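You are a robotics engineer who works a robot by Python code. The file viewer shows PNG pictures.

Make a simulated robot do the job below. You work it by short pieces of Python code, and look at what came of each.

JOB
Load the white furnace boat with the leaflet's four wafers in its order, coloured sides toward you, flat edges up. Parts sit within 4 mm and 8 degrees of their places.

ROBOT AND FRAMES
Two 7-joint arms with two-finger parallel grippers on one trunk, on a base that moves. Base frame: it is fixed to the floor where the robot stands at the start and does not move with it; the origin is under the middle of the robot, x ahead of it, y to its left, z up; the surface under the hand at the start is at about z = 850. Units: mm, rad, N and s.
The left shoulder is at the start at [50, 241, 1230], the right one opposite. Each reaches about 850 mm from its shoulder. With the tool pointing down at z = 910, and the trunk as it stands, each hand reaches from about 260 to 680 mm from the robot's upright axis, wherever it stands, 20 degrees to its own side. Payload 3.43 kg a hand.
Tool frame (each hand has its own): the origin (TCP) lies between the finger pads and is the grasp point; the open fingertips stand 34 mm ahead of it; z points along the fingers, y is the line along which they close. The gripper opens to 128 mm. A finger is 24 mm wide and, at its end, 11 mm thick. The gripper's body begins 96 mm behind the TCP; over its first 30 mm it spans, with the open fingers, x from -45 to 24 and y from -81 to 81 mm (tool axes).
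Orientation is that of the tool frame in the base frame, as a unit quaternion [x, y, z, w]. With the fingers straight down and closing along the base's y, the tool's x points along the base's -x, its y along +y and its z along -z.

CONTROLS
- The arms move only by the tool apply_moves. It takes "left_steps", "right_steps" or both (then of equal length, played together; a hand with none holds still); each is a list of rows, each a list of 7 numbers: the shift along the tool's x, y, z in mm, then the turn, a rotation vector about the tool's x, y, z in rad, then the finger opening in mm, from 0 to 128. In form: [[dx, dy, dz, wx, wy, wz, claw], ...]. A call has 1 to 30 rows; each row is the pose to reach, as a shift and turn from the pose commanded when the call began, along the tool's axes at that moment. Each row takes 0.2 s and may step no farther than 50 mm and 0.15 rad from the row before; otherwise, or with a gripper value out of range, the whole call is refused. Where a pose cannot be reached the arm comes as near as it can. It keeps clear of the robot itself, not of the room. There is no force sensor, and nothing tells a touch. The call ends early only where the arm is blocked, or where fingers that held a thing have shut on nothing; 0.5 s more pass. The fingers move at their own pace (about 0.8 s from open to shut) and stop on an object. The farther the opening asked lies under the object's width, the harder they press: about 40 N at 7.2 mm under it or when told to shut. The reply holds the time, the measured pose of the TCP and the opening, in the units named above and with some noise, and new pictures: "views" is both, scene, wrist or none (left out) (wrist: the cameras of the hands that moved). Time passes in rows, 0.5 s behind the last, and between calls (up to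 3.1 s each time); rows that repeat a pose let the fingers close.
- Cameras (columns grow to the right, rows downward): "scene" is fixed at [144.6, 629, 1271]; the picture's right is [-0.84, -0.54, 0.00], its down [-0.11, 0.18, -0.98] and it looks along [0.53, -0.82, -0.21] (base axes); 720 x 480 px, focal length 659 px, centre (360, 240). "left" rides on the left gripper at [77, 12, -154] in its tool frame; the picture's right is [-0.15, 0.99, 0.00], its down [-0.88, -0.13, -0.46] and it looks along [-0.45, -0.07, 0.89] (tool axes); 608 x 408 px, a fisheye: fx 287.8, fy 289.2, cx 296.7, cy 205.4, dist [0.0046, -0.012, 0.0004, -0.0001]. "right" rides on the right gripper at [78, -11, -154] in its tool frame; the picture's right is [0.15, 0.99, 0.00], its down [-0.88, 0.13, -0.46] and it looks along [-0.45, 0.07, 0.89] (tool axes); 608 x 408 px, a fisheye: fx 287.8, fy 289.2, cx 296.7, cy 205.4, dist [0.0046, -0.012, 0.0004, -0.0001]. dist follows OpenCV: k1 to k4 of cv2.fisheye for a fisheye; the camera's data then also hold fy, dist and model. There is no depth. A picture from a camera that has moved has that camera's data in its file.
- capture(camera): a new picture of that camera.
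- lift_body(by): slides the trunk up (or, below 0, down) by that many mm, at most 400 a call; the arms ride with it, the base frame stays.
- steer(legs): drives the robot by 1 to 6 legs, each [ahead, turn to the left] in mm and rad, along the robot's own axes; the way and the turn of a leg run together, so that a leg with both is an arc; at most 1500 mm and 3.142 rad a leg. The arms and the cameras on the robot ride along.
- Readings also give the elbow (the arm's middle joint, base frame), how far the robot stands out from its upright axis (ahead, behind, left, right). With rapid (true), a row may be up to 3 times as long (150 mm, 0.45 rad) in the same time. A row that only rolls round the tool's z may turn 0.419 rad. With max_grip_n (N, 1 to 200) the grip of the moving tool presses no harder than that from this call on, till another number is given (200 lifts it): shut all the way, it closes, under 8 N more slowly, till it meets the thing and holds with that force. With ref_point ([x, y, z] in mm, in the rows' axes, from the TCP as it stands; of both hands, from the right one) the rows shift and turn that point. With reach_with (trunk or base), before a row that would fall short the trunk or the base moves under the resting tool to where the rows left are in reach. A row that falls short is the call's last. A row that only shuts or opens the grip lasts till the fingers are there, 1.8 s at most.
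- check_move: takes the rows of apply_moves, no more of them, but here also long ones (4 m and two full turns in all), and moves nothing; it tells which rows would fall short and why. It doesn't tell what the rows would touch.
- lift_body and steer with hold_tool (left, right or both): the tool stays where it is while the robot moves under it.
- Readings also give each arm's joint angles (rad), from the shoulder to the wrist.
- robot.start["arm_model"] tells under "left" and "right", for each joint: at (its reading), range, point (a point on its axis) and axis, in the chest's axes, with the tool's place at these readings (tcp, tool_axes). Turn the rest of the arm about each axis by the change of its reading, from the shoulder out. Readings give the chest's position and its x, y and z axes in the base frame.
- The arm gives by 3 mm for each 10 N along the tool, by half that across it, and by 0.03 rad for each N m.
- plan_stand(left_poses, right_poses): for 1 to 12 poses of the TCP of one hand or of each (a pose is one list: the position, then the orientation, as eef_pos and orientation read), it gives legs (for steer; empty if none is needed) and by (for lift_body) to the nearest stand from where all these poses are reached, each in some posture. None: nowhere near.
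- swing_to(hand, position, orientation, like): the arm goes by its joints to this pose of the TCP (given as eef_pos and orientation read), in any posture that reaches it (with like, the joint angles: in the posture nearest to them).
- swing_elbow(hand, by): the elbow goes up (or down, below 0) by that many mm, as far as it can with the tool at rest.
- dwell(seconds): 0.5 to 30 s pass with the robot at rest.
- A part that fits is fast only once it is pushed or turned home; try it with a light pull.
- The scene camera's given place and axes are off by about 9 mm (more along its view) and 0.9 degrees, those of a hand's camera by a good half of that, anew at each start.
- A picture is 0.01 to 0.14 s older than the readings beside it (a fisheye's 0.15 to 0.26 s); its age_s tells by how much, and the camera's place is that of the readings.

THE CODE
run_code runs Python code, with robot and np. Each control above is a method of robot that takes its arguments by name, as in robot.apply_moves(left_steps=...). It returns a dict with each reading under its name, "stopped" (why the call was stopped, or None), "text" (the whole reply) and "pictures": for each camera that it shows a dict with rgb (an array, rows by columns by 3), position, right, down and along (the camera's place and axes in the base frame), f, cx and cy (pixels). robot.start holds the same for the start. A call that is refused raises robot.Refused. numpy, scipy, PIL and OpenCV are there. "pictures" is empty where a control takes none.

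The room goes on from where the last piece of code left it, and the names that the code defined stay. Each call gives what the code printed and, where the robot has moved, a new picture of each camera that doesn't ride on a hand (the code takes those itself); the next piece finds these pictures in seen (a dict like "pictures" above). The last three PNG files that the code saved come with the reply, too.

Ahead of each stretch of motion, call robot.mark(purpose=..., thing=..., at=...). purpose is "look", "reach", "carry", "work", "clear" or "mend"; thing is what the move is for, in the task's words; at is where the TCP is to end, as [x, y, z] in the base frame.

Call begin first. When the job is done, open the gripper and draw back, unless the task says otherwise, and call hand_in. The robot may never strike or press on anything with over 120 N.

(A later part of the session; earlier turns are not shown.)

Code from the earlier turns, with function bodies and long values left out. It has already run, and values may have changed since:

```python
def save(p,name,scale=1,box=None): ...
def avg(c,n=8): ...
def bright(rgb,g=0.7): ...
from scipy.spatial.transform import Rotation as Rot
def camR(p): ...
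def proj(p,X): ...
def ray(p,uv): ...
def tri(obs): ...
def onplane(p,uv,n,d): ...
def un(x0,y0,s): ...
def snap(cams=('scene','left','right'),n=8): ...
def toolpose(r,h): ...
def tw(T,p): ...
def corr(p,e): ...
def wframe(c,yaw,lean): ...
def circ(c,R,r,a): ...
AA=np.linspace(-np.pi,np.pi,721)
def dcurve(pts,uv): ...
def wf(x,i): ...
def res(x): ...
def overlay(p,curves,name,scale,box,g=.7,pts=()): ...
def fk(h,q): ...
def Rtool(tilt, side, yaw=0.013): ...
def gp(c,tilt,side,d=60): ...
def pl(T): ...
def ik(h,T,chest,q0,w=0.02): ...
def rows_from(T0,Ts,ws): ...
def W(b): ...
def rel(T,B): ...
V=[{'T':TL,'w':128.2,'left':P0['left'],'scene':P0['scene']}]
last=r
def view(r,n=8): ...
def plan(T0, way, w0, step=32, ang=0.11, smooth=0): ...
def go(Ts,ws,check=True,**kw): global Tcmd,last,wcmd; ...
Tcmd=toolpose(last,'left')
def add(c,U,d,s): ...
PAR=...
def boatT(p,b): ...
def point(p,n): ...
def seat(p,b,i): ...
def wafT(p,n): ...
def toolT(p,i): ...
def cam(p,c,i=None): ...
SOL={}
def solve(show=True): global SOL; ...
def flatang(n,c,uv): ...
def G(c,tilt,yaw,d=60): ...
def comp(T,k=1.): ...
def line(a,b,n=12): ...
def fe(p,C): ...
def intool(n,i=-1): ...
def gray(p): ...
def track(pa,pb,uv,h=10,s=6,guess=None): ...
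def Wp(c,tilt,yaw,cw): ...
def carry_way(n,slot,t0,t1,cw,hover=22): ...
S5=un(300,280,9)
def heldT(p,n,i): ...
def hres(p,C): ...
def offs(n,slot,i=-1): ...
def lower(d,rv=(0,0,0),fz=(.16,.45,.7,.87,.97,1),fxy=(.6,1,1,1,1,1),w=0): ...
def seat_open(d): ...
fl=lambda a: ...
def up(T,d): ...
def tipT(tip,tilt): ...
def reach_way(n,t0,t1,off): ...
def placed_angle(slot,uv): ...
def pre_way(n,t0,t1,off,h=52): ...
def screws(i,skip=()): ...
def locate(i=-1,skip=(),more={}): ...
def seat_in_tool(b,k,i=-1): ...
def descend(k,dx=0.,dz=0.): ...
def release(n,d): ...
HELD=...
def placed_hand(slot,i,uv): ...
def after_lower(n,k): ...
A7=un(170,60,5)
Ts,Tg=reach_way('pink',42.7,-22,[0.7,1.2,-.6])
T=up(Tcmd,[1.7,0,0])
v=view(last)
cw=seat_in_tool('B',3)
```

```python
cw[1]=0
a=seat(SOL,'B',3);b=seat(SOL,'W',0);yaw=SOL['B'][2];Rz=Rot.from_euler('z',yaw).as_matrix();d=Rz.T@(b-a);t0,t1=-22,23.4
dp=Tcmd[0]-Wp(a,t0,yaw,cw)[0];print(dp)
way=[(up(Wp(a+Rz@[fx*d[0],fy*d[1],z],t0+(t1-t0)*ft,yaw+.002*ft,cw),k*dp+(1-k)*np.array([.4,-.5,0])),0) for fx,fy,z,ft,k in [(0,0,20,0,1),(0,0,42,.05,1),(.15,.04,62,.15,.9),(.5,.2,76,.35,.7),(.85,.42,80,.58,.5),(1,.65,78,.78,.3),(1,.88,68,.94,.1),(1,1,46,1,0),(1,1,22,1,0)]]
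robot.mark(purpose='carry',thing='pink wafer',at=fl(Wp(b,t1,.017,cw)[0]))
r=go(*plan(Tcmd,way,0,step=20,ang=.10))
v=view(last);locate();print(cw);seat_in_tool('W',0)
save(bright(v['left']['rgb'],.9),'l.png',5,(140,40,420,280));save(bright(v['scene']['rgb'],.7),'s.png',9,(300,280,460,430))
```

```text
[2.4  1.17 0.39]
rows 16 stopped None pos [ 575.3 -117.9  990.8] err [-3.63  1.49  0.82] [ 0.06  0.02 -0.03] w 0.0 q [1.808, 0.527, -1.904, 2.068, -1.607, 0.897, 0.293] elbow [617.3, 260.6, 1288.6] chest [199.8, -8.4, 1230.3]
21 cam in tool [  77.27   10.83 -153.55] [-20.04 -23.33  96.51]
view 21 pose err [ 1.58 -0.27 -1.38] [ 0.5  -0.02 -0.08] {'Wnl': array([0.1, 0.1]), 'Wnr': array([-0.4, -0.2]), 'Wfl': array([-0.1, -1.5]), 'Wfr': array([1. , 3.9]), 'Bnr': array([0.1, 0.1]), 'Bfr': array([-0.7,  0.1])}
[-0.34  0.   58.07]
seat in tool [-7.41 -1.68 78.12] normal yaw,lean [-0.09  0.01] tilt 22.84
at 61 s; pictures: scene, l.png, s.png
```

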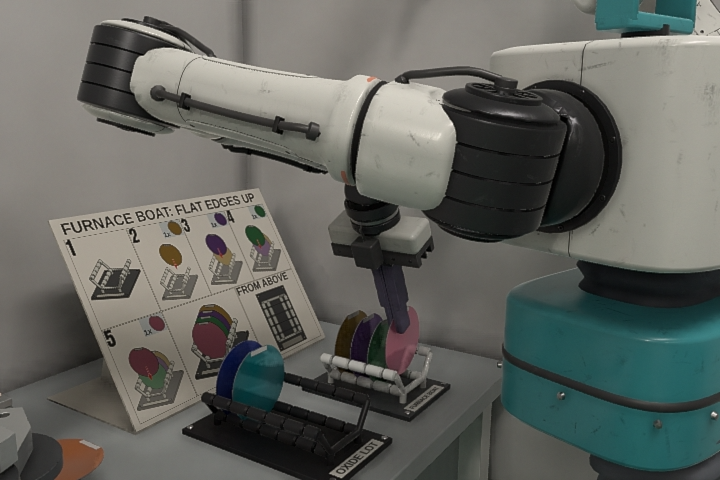

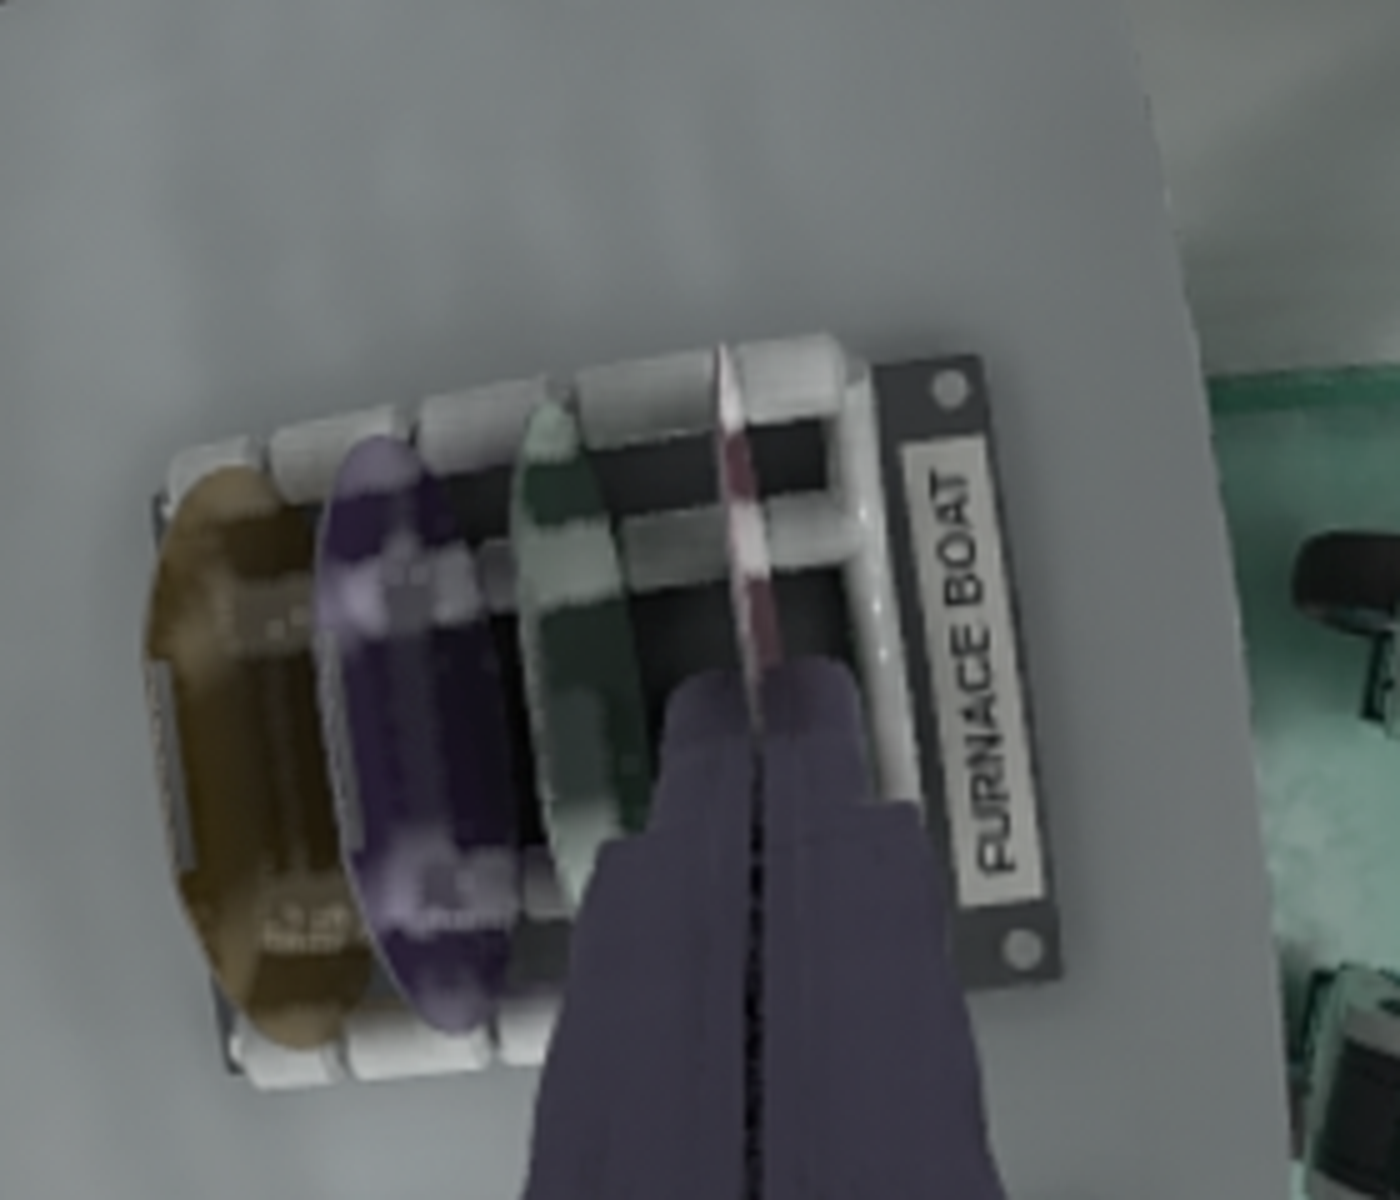

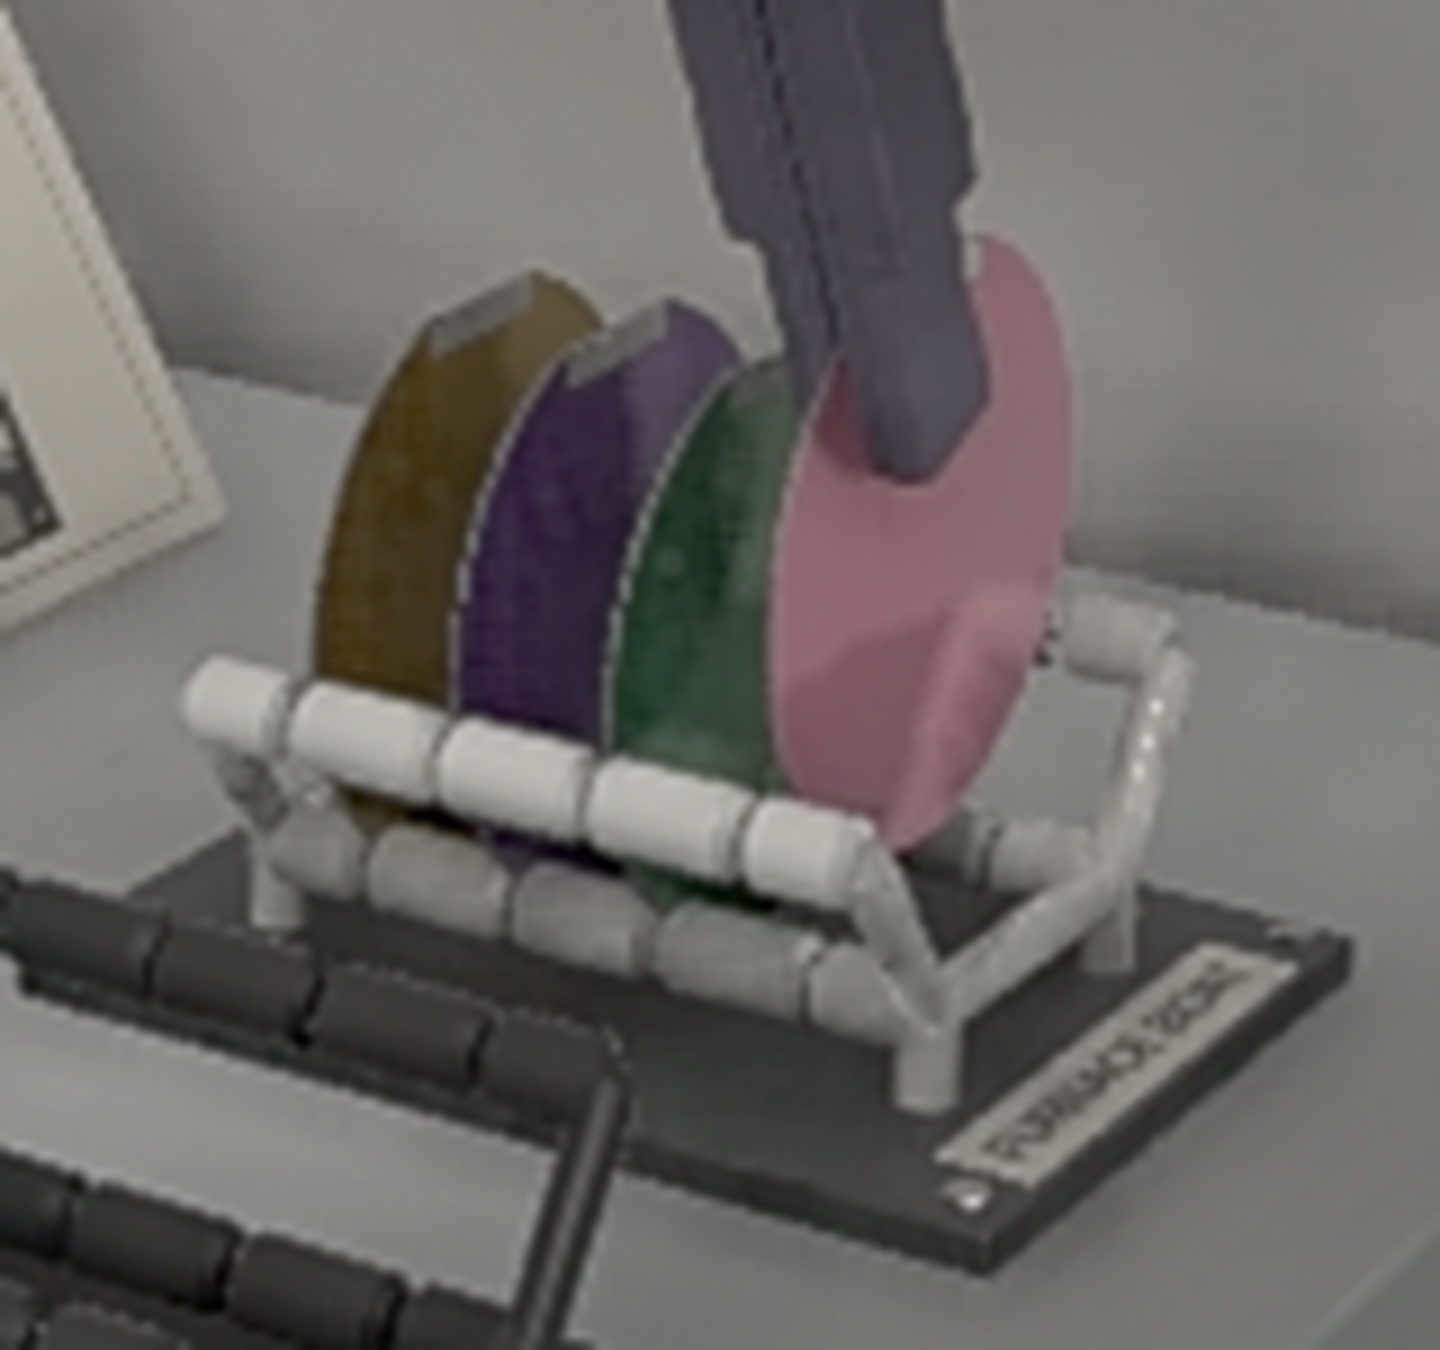

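```python
A8=un(140,40,5)
SOL.pop('v21');locate(skip=['Wfl','Wfr'])
add(21,A8,dict(WUR4=(266,467),WUR3=(411,438),WUR2=(565,409),WUL4=(342,1050),WUL3=(495,1030)),.6)
PAR['hpink']=([cw[0],0,cw[2],0,0],[1.2,.3,1.2,.004,.004])
HELD+=[('pink','scene',21,np.array([S5(*a) for a in [(765,640),(776,520),(812,385),(1073,430),(1061,330),(1025,255),(1060,570),(1018,710),(965,800),(778,765)]]),.3),
('pink',21,21,np.array([A8(*a) for a in [(722,343),(720,420),(728,510),(740,610),(751,700),(752,470),(772,590)]]),0)]
so=solve(False);print(SOL['W'],SOL['B'],SOL['waf'],SOL['v21'],SOL['hpink']);c,R=offs('pink',0)
Rz=boatT(SOL,'W')[1];q=(onplane(cam(SOL,'scene'),[S5(981,274)],R[:,0],R[:,0]@c-.8)-c)@Rz;print(q,np.degrees(np.arctan2(q[0,1],q[0,2]))+20.3)
placed_hand(3,21,[A8(170,660),A8(197,870)]);placed_hand(2,21,[A8(338,635),A8(366,849)])
overlay(cam(SOL,21),[circ(*heldT(SOL,'pink',21),SOL['waf'][0],AA)]+[circ(seat(SOL,'W',k),Rz,50,AA) for k in(1,2,3)],'l.png',6,(160,90,370,280),pts=[point(SOL,'W'+a+str(i+1)) for a in('UL','UR','LL','LR') for i in range(4)])
```

```text
view 21 pose err [ 1.39  0.51 -0.11] [ 0.12 -0.18 -0.06] {'Wnl': array([0.2, 0. ]), 'Wnr': array([-0.3,  0.2]), 'Bnr': array([ 0.2, -0. ]), 'Bfr': array([-0.2, -0.2])}
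[ 578.92 -141.69    0.02] [568.04  47.51   0.01] [ 50.49 914.5 ] [ 0.97  0.35 -0.9   0.   -0.   -0.  ] [-0.72 -0.12 57.31 -0.   -0.  ]
wafer - seat [-2.02  2.36 22.41] normal yaw,lean deg [-0.13  0.18] tilt 23.109720979891204
[[ -0.96 -14.87  41.24]] 0.4675262237864857
flat 3 [-14.93  38.34  15.75  38.54] mean 0.5
flat 2 [-13.6   41.52  16.04  41.68] mean 1.5
at 61 s; pictures: l.png
```

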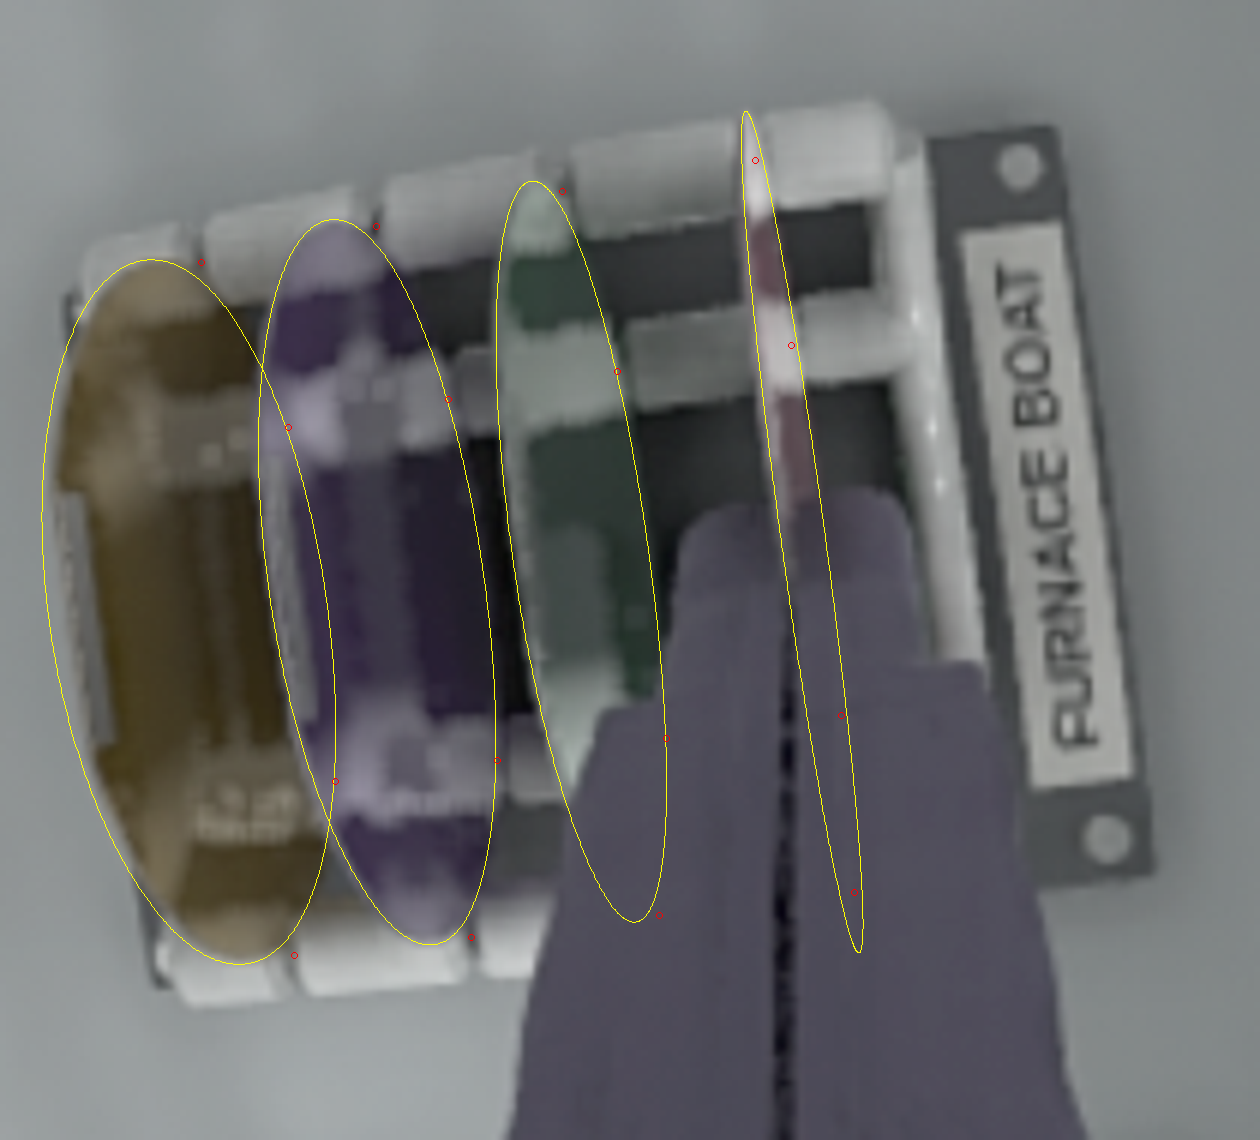

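```python
r=lower([1.7,-2.2,-21.4],fz=(.12,.38,.65,.85,.96,1),fxy=(.8,1,1,1,1,1))
v=view(last);locate(skip=['Wfl','Wfr']);offs('pink',0);i=len(V)-1
overlay(cam(SOL,i),[circ(seat(SOL,'W',0),boatT(SOL,'W')[1],50,AA)],'l.png',5,(140,60,420,300),pts=[point(SOL,'W'+a+str(j+1)) for a in('UL','UR','LL','LR') for j in range(4)])
overlay(cam(SOL,'scene',i),[circ(seat(SOL,'W',j),boatT(SOL,'W')[1],50.4,AA) for j in range(1)],'s.png',8,(300,280,460,430))
```

```text
rows 6 stopped None pos [ 577.9 -120.7  969.8] err [-2.77  0.86  1.22] [ 0.06  0.15 -0.22] w 0.0 q [1.773, 0.508, -1.939, 2.046, -1.658, 0.859, 0.302] elbow [618.9, 256.1, 1278.6] chest [199.6, -7.8, 1230.4]
22 cam in tool [  78.     11.78 -151.9 ] [-19.93 -23.44  96.39]
view 22 pose err [0.9  0.76 0.73] [ 0.11 -0.24  0.05] {'Wnl': array([0.2, 0.1]), 'Wnr': array([-0.2,  0.1]), 'Bnr': array([-0. , -0.2]), 'Bfr': array([-0.2,  0. ])}
wafer - seat [ 0.38 -0.19  3.08] normal yaw,lean deg [-0.13  0.08] tilt 23.23104564056197
at 63 s; pictures: scene, l.png, s.png
```

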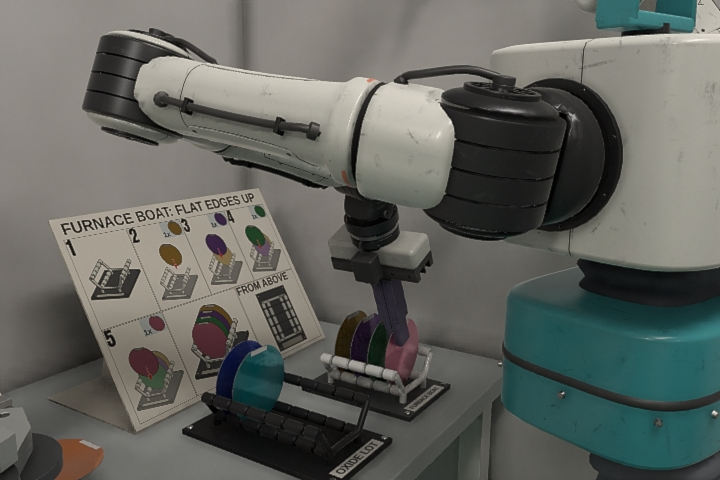

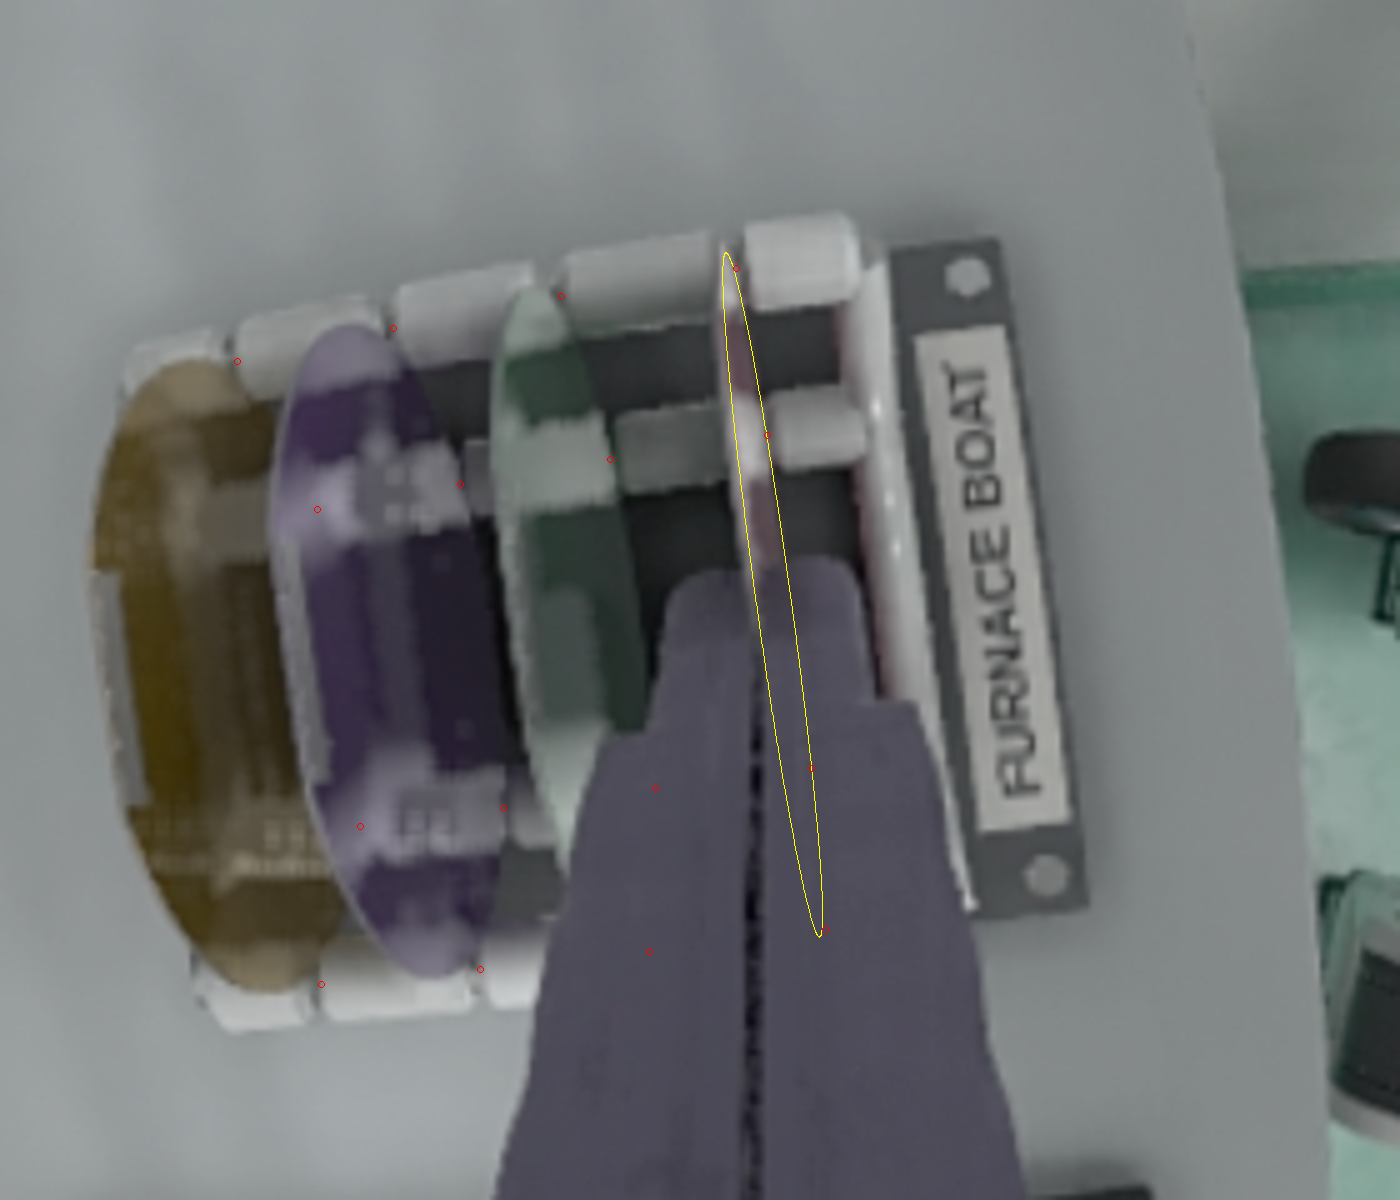

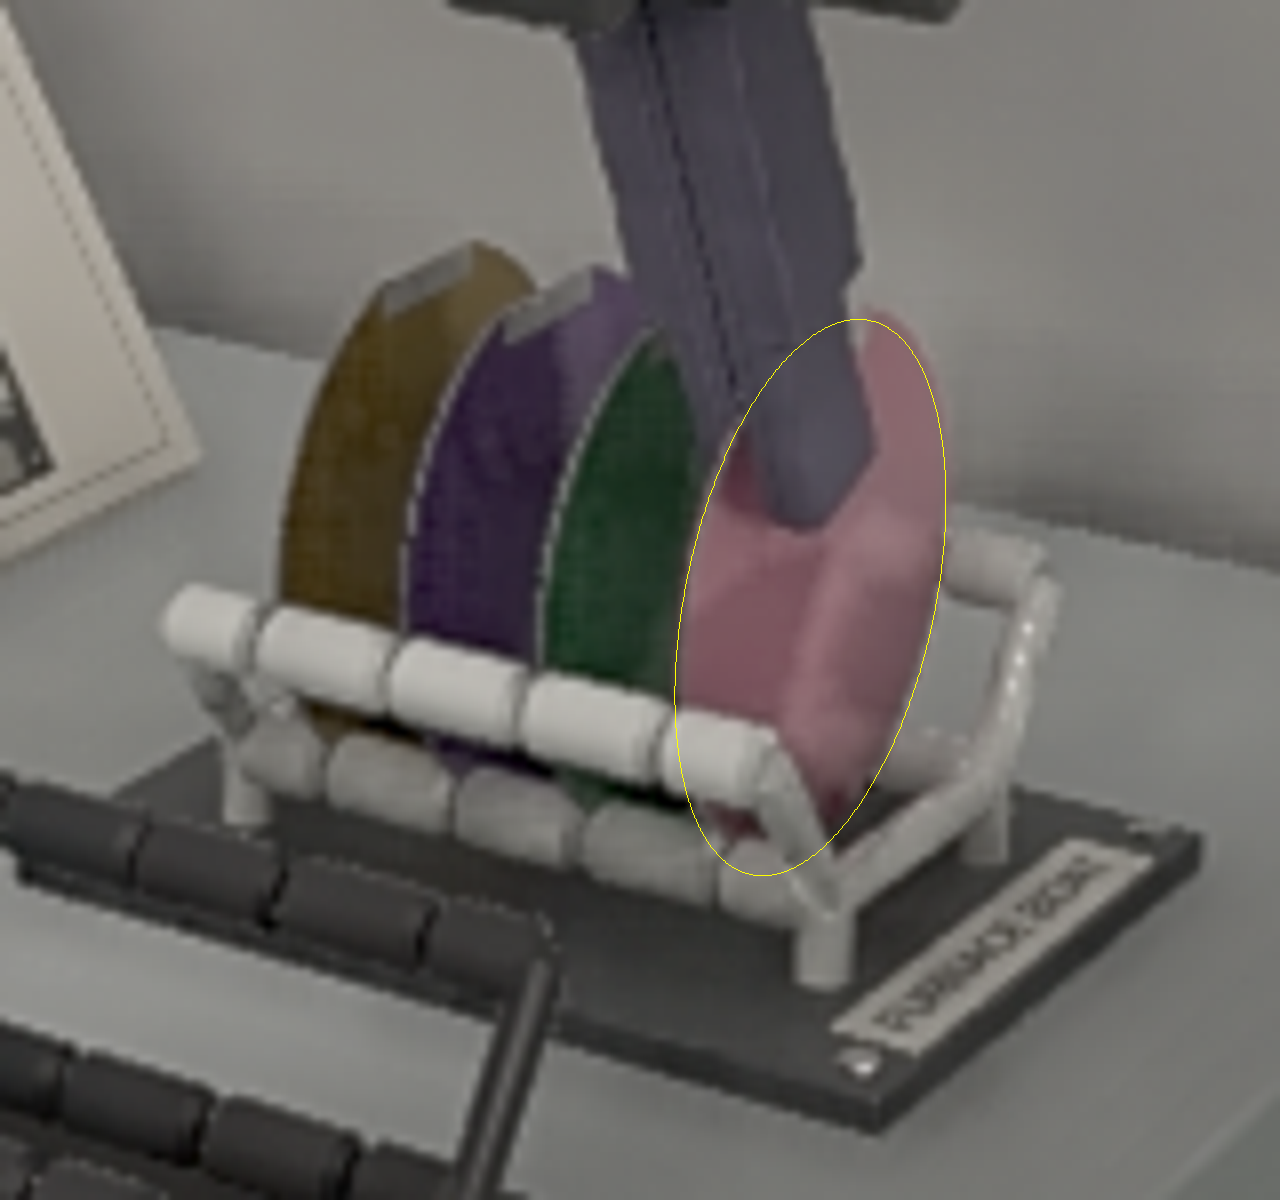

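```python
r=go([up(Tcmd,[-.1,0,-1.0]),up(Tcmd,[-.2,0,-1.8])],0)
T=up(Tcmd,[0,45,135]);robot.mark(purpose='clear',thing='pink wafer',at=fl(T[0]))
Ts,ws=plan(Tcmd,[(T,18)],18,step=22)
ws=[18 if t[0][2]-Tcmd[0][2]<60 else 128 for t in Ts]
r=go([Tcmd]+Ts,[18]+ws)
v=view(last,16);locate(skip=['Wfl','Wfr']);i=len(V)-1
Rz=boatT(SOL,'W')[1]
overlay(cam(SOL,i),[circ(seat(SOL,'W',j),Rz,50,AA) for j in range(4)],'l.png',8,(190,130,350,280))
save(bright(v['scene']['rgb'],.7),'s.png',9,(300,280,460,430));save(bright(v['left']['rgb']),'l1.png',2.5)
```

```text
rows 2 stopped None pos [ 579.  -119.9  969.8] err [-1.47  1.66  3.02] [ 0.14  0.1  -0.05] w 0.0 q [1.77, 0.508, -1.941, 2.044, -1.658, 0.859, 0.3] elbow [620.4, 256.4, 1279.3] chest [199.4, -7.6, 1230.5]
rows 9 stopped None pos [ 581.1  -75.2 1102.3] err [0.63 1.36 0.52] [-0.03 -0.23 -0.06] w 127.9 q [2.007, 0.703, -1.742, 2.119, -1.285, 1.094, 0.133] elbow [589.8, 316.0, 1329.5] chest [201.3, -8.4, 1230.2]
23 cam in tool [  78.16   11.39 -151.13] [-20.04 -23.21  96.32]
view 23 pose err [ 0.14 -0.13 -1.12] [-0.1  -0.    0.08] {'Wnl': array([0.2, 0.3]), 'Wnr': array([-0.2, -0.1]), 'Bnl': array([-0. , -0.1]), 'Bnr': array([-0.1, -0.1]), 'Bfr': array([ 0.1, -0.1])}
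at 66 s; pictures: scene, l.png, s.png, l1.png
```

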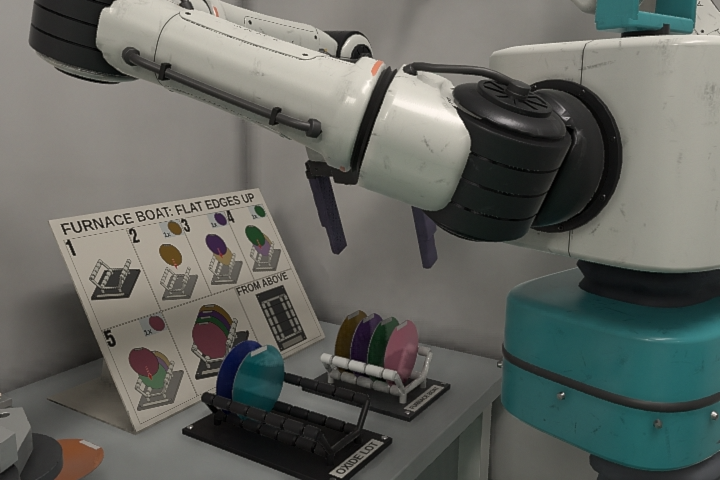

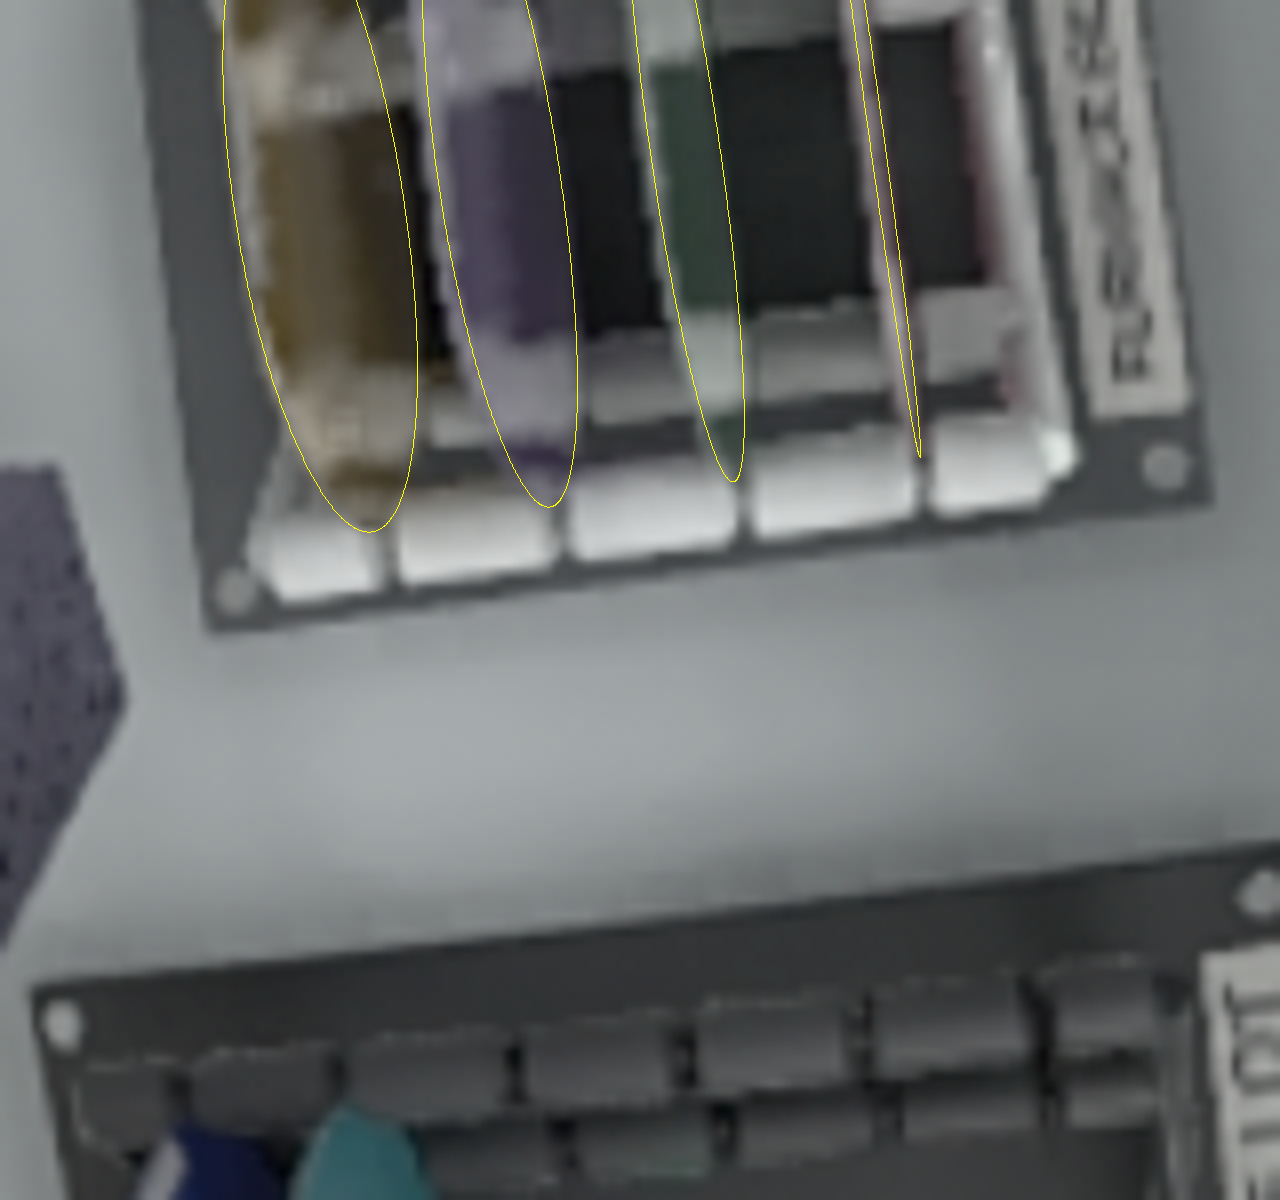

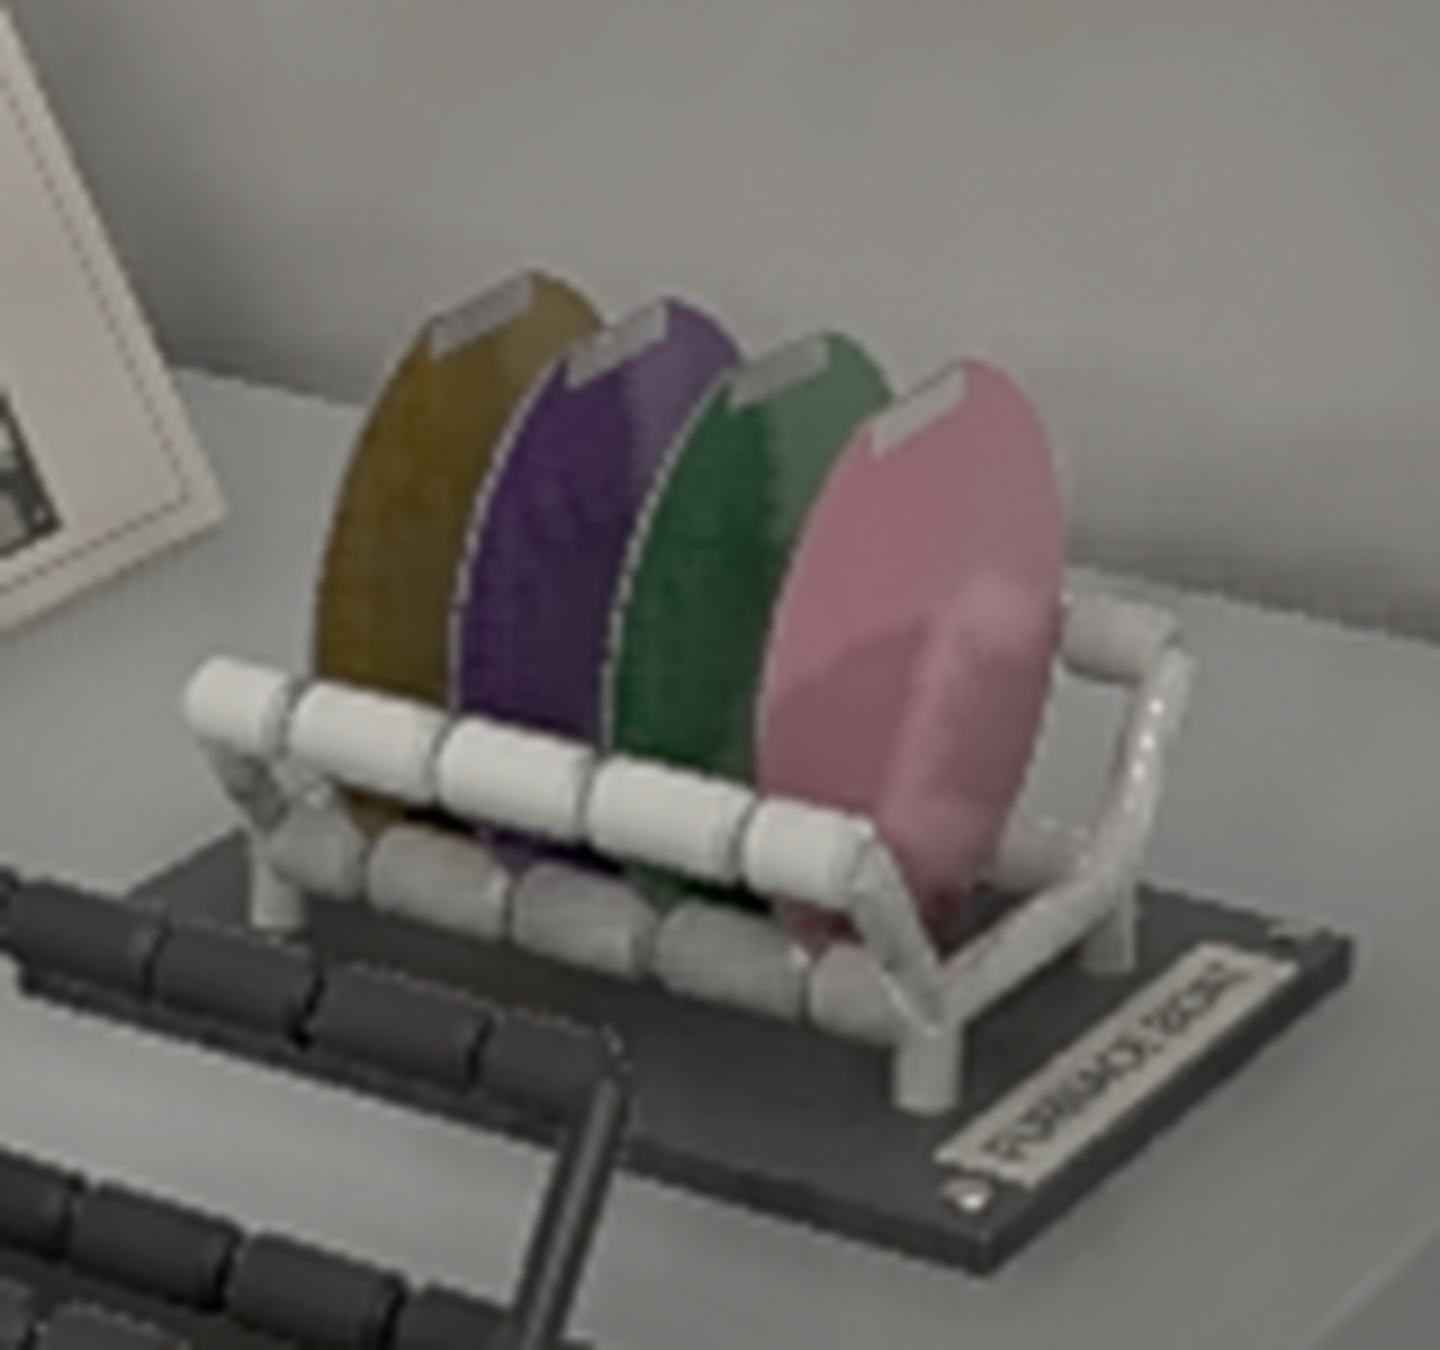

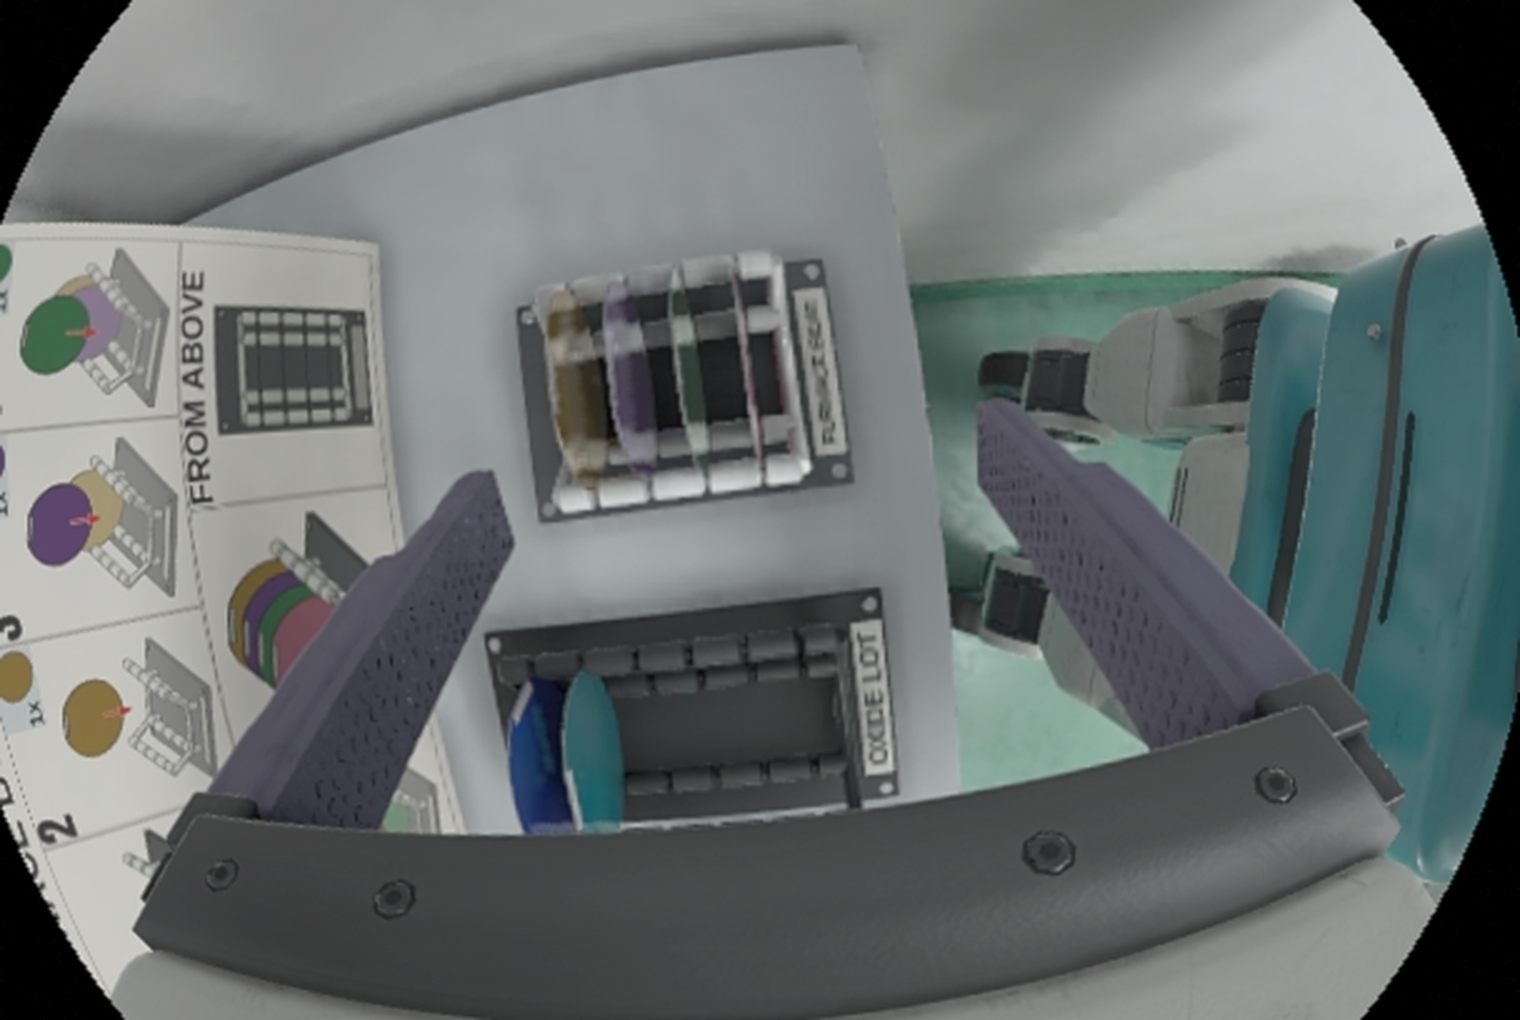

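```python
for k,uv in [(3,[(433,361),(531,303)]),(2,[(569,391),(668,331)]),(1,[(730,416),(828,363)]),(0,[(876,456),(967,395)])]: placed_angle(k,[S5(*a) for a in uv])
cv=[circ(seat(SOL,'W',j),Rz,50.2,AA) for j in range(4)]+[circ(seat(SOL,'B',j),Rz,50.2,AA) for j in (4,5)]
overlay(cam(SOL,i),cv,'l.png',9,(200,90,350,215))
overlay(cam(SOL,'scene',i),cv,'s.png',6,(195,295,460,440))
```

```text
flat [ 14.98  40.62 -14.92  42.43] mean 0.4 slope 3.5
flat [ 17.76  41.61 -12.99  43.22] mean 3.2 slope 3.0
flat [ 14.3   41.8  -17.16  41.77] mean -1.7 slope -0.0
flat [ 16.94  41.42 -12.85  42.89] mean 2.8 slope 2.8
at 66 s; pictures: l.png, s.png
```

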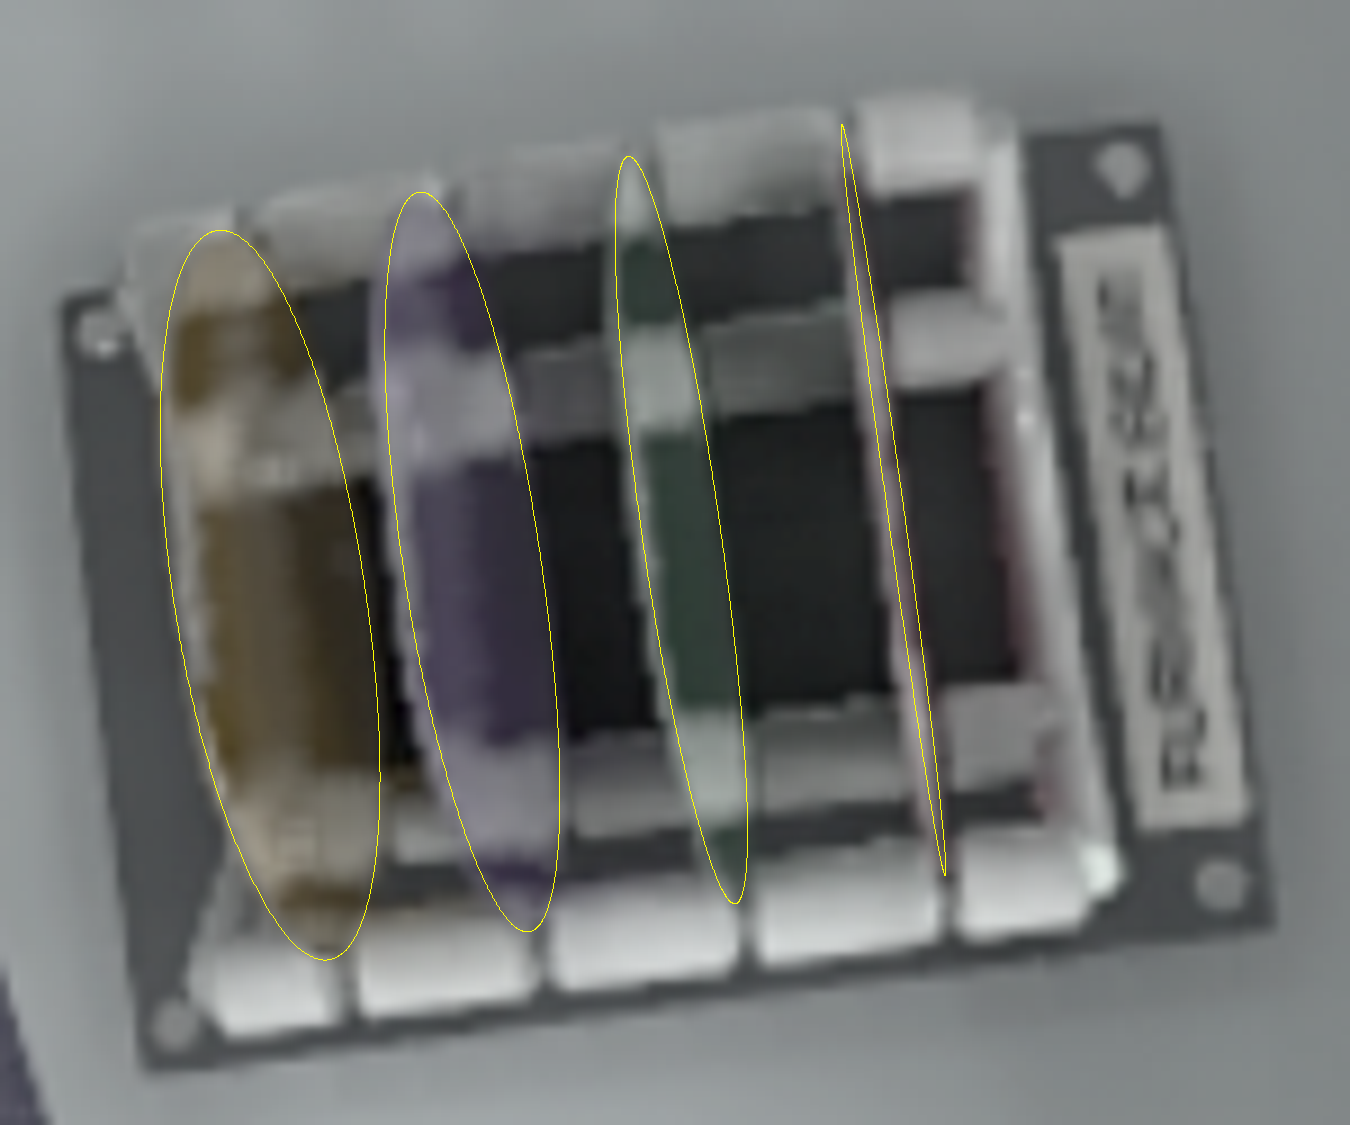

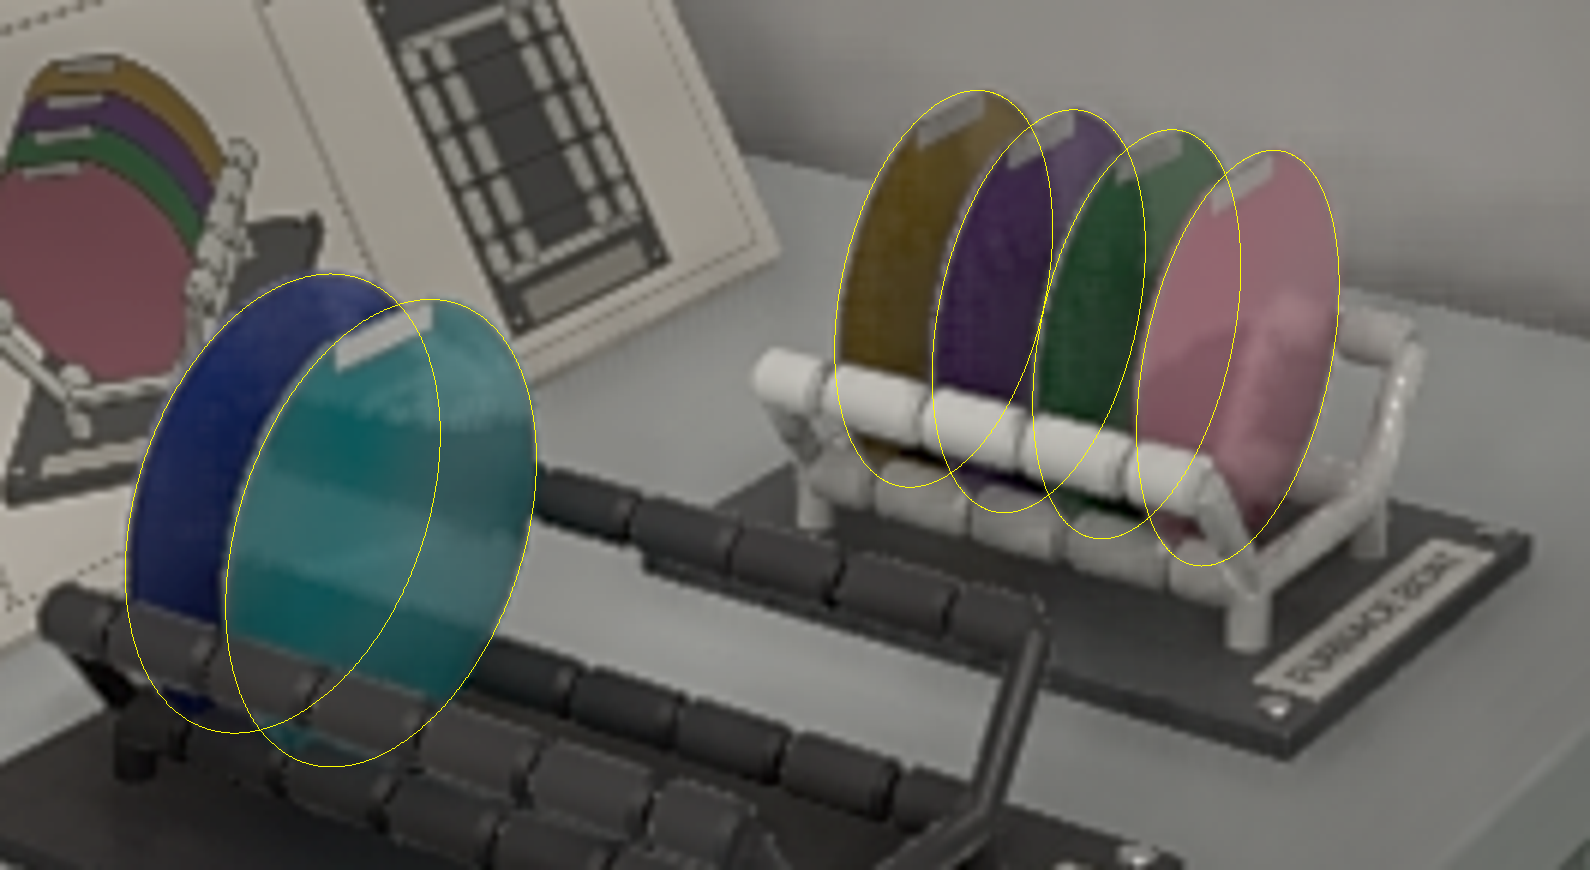

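Request:
hand_in()

```text
Handed in.
```

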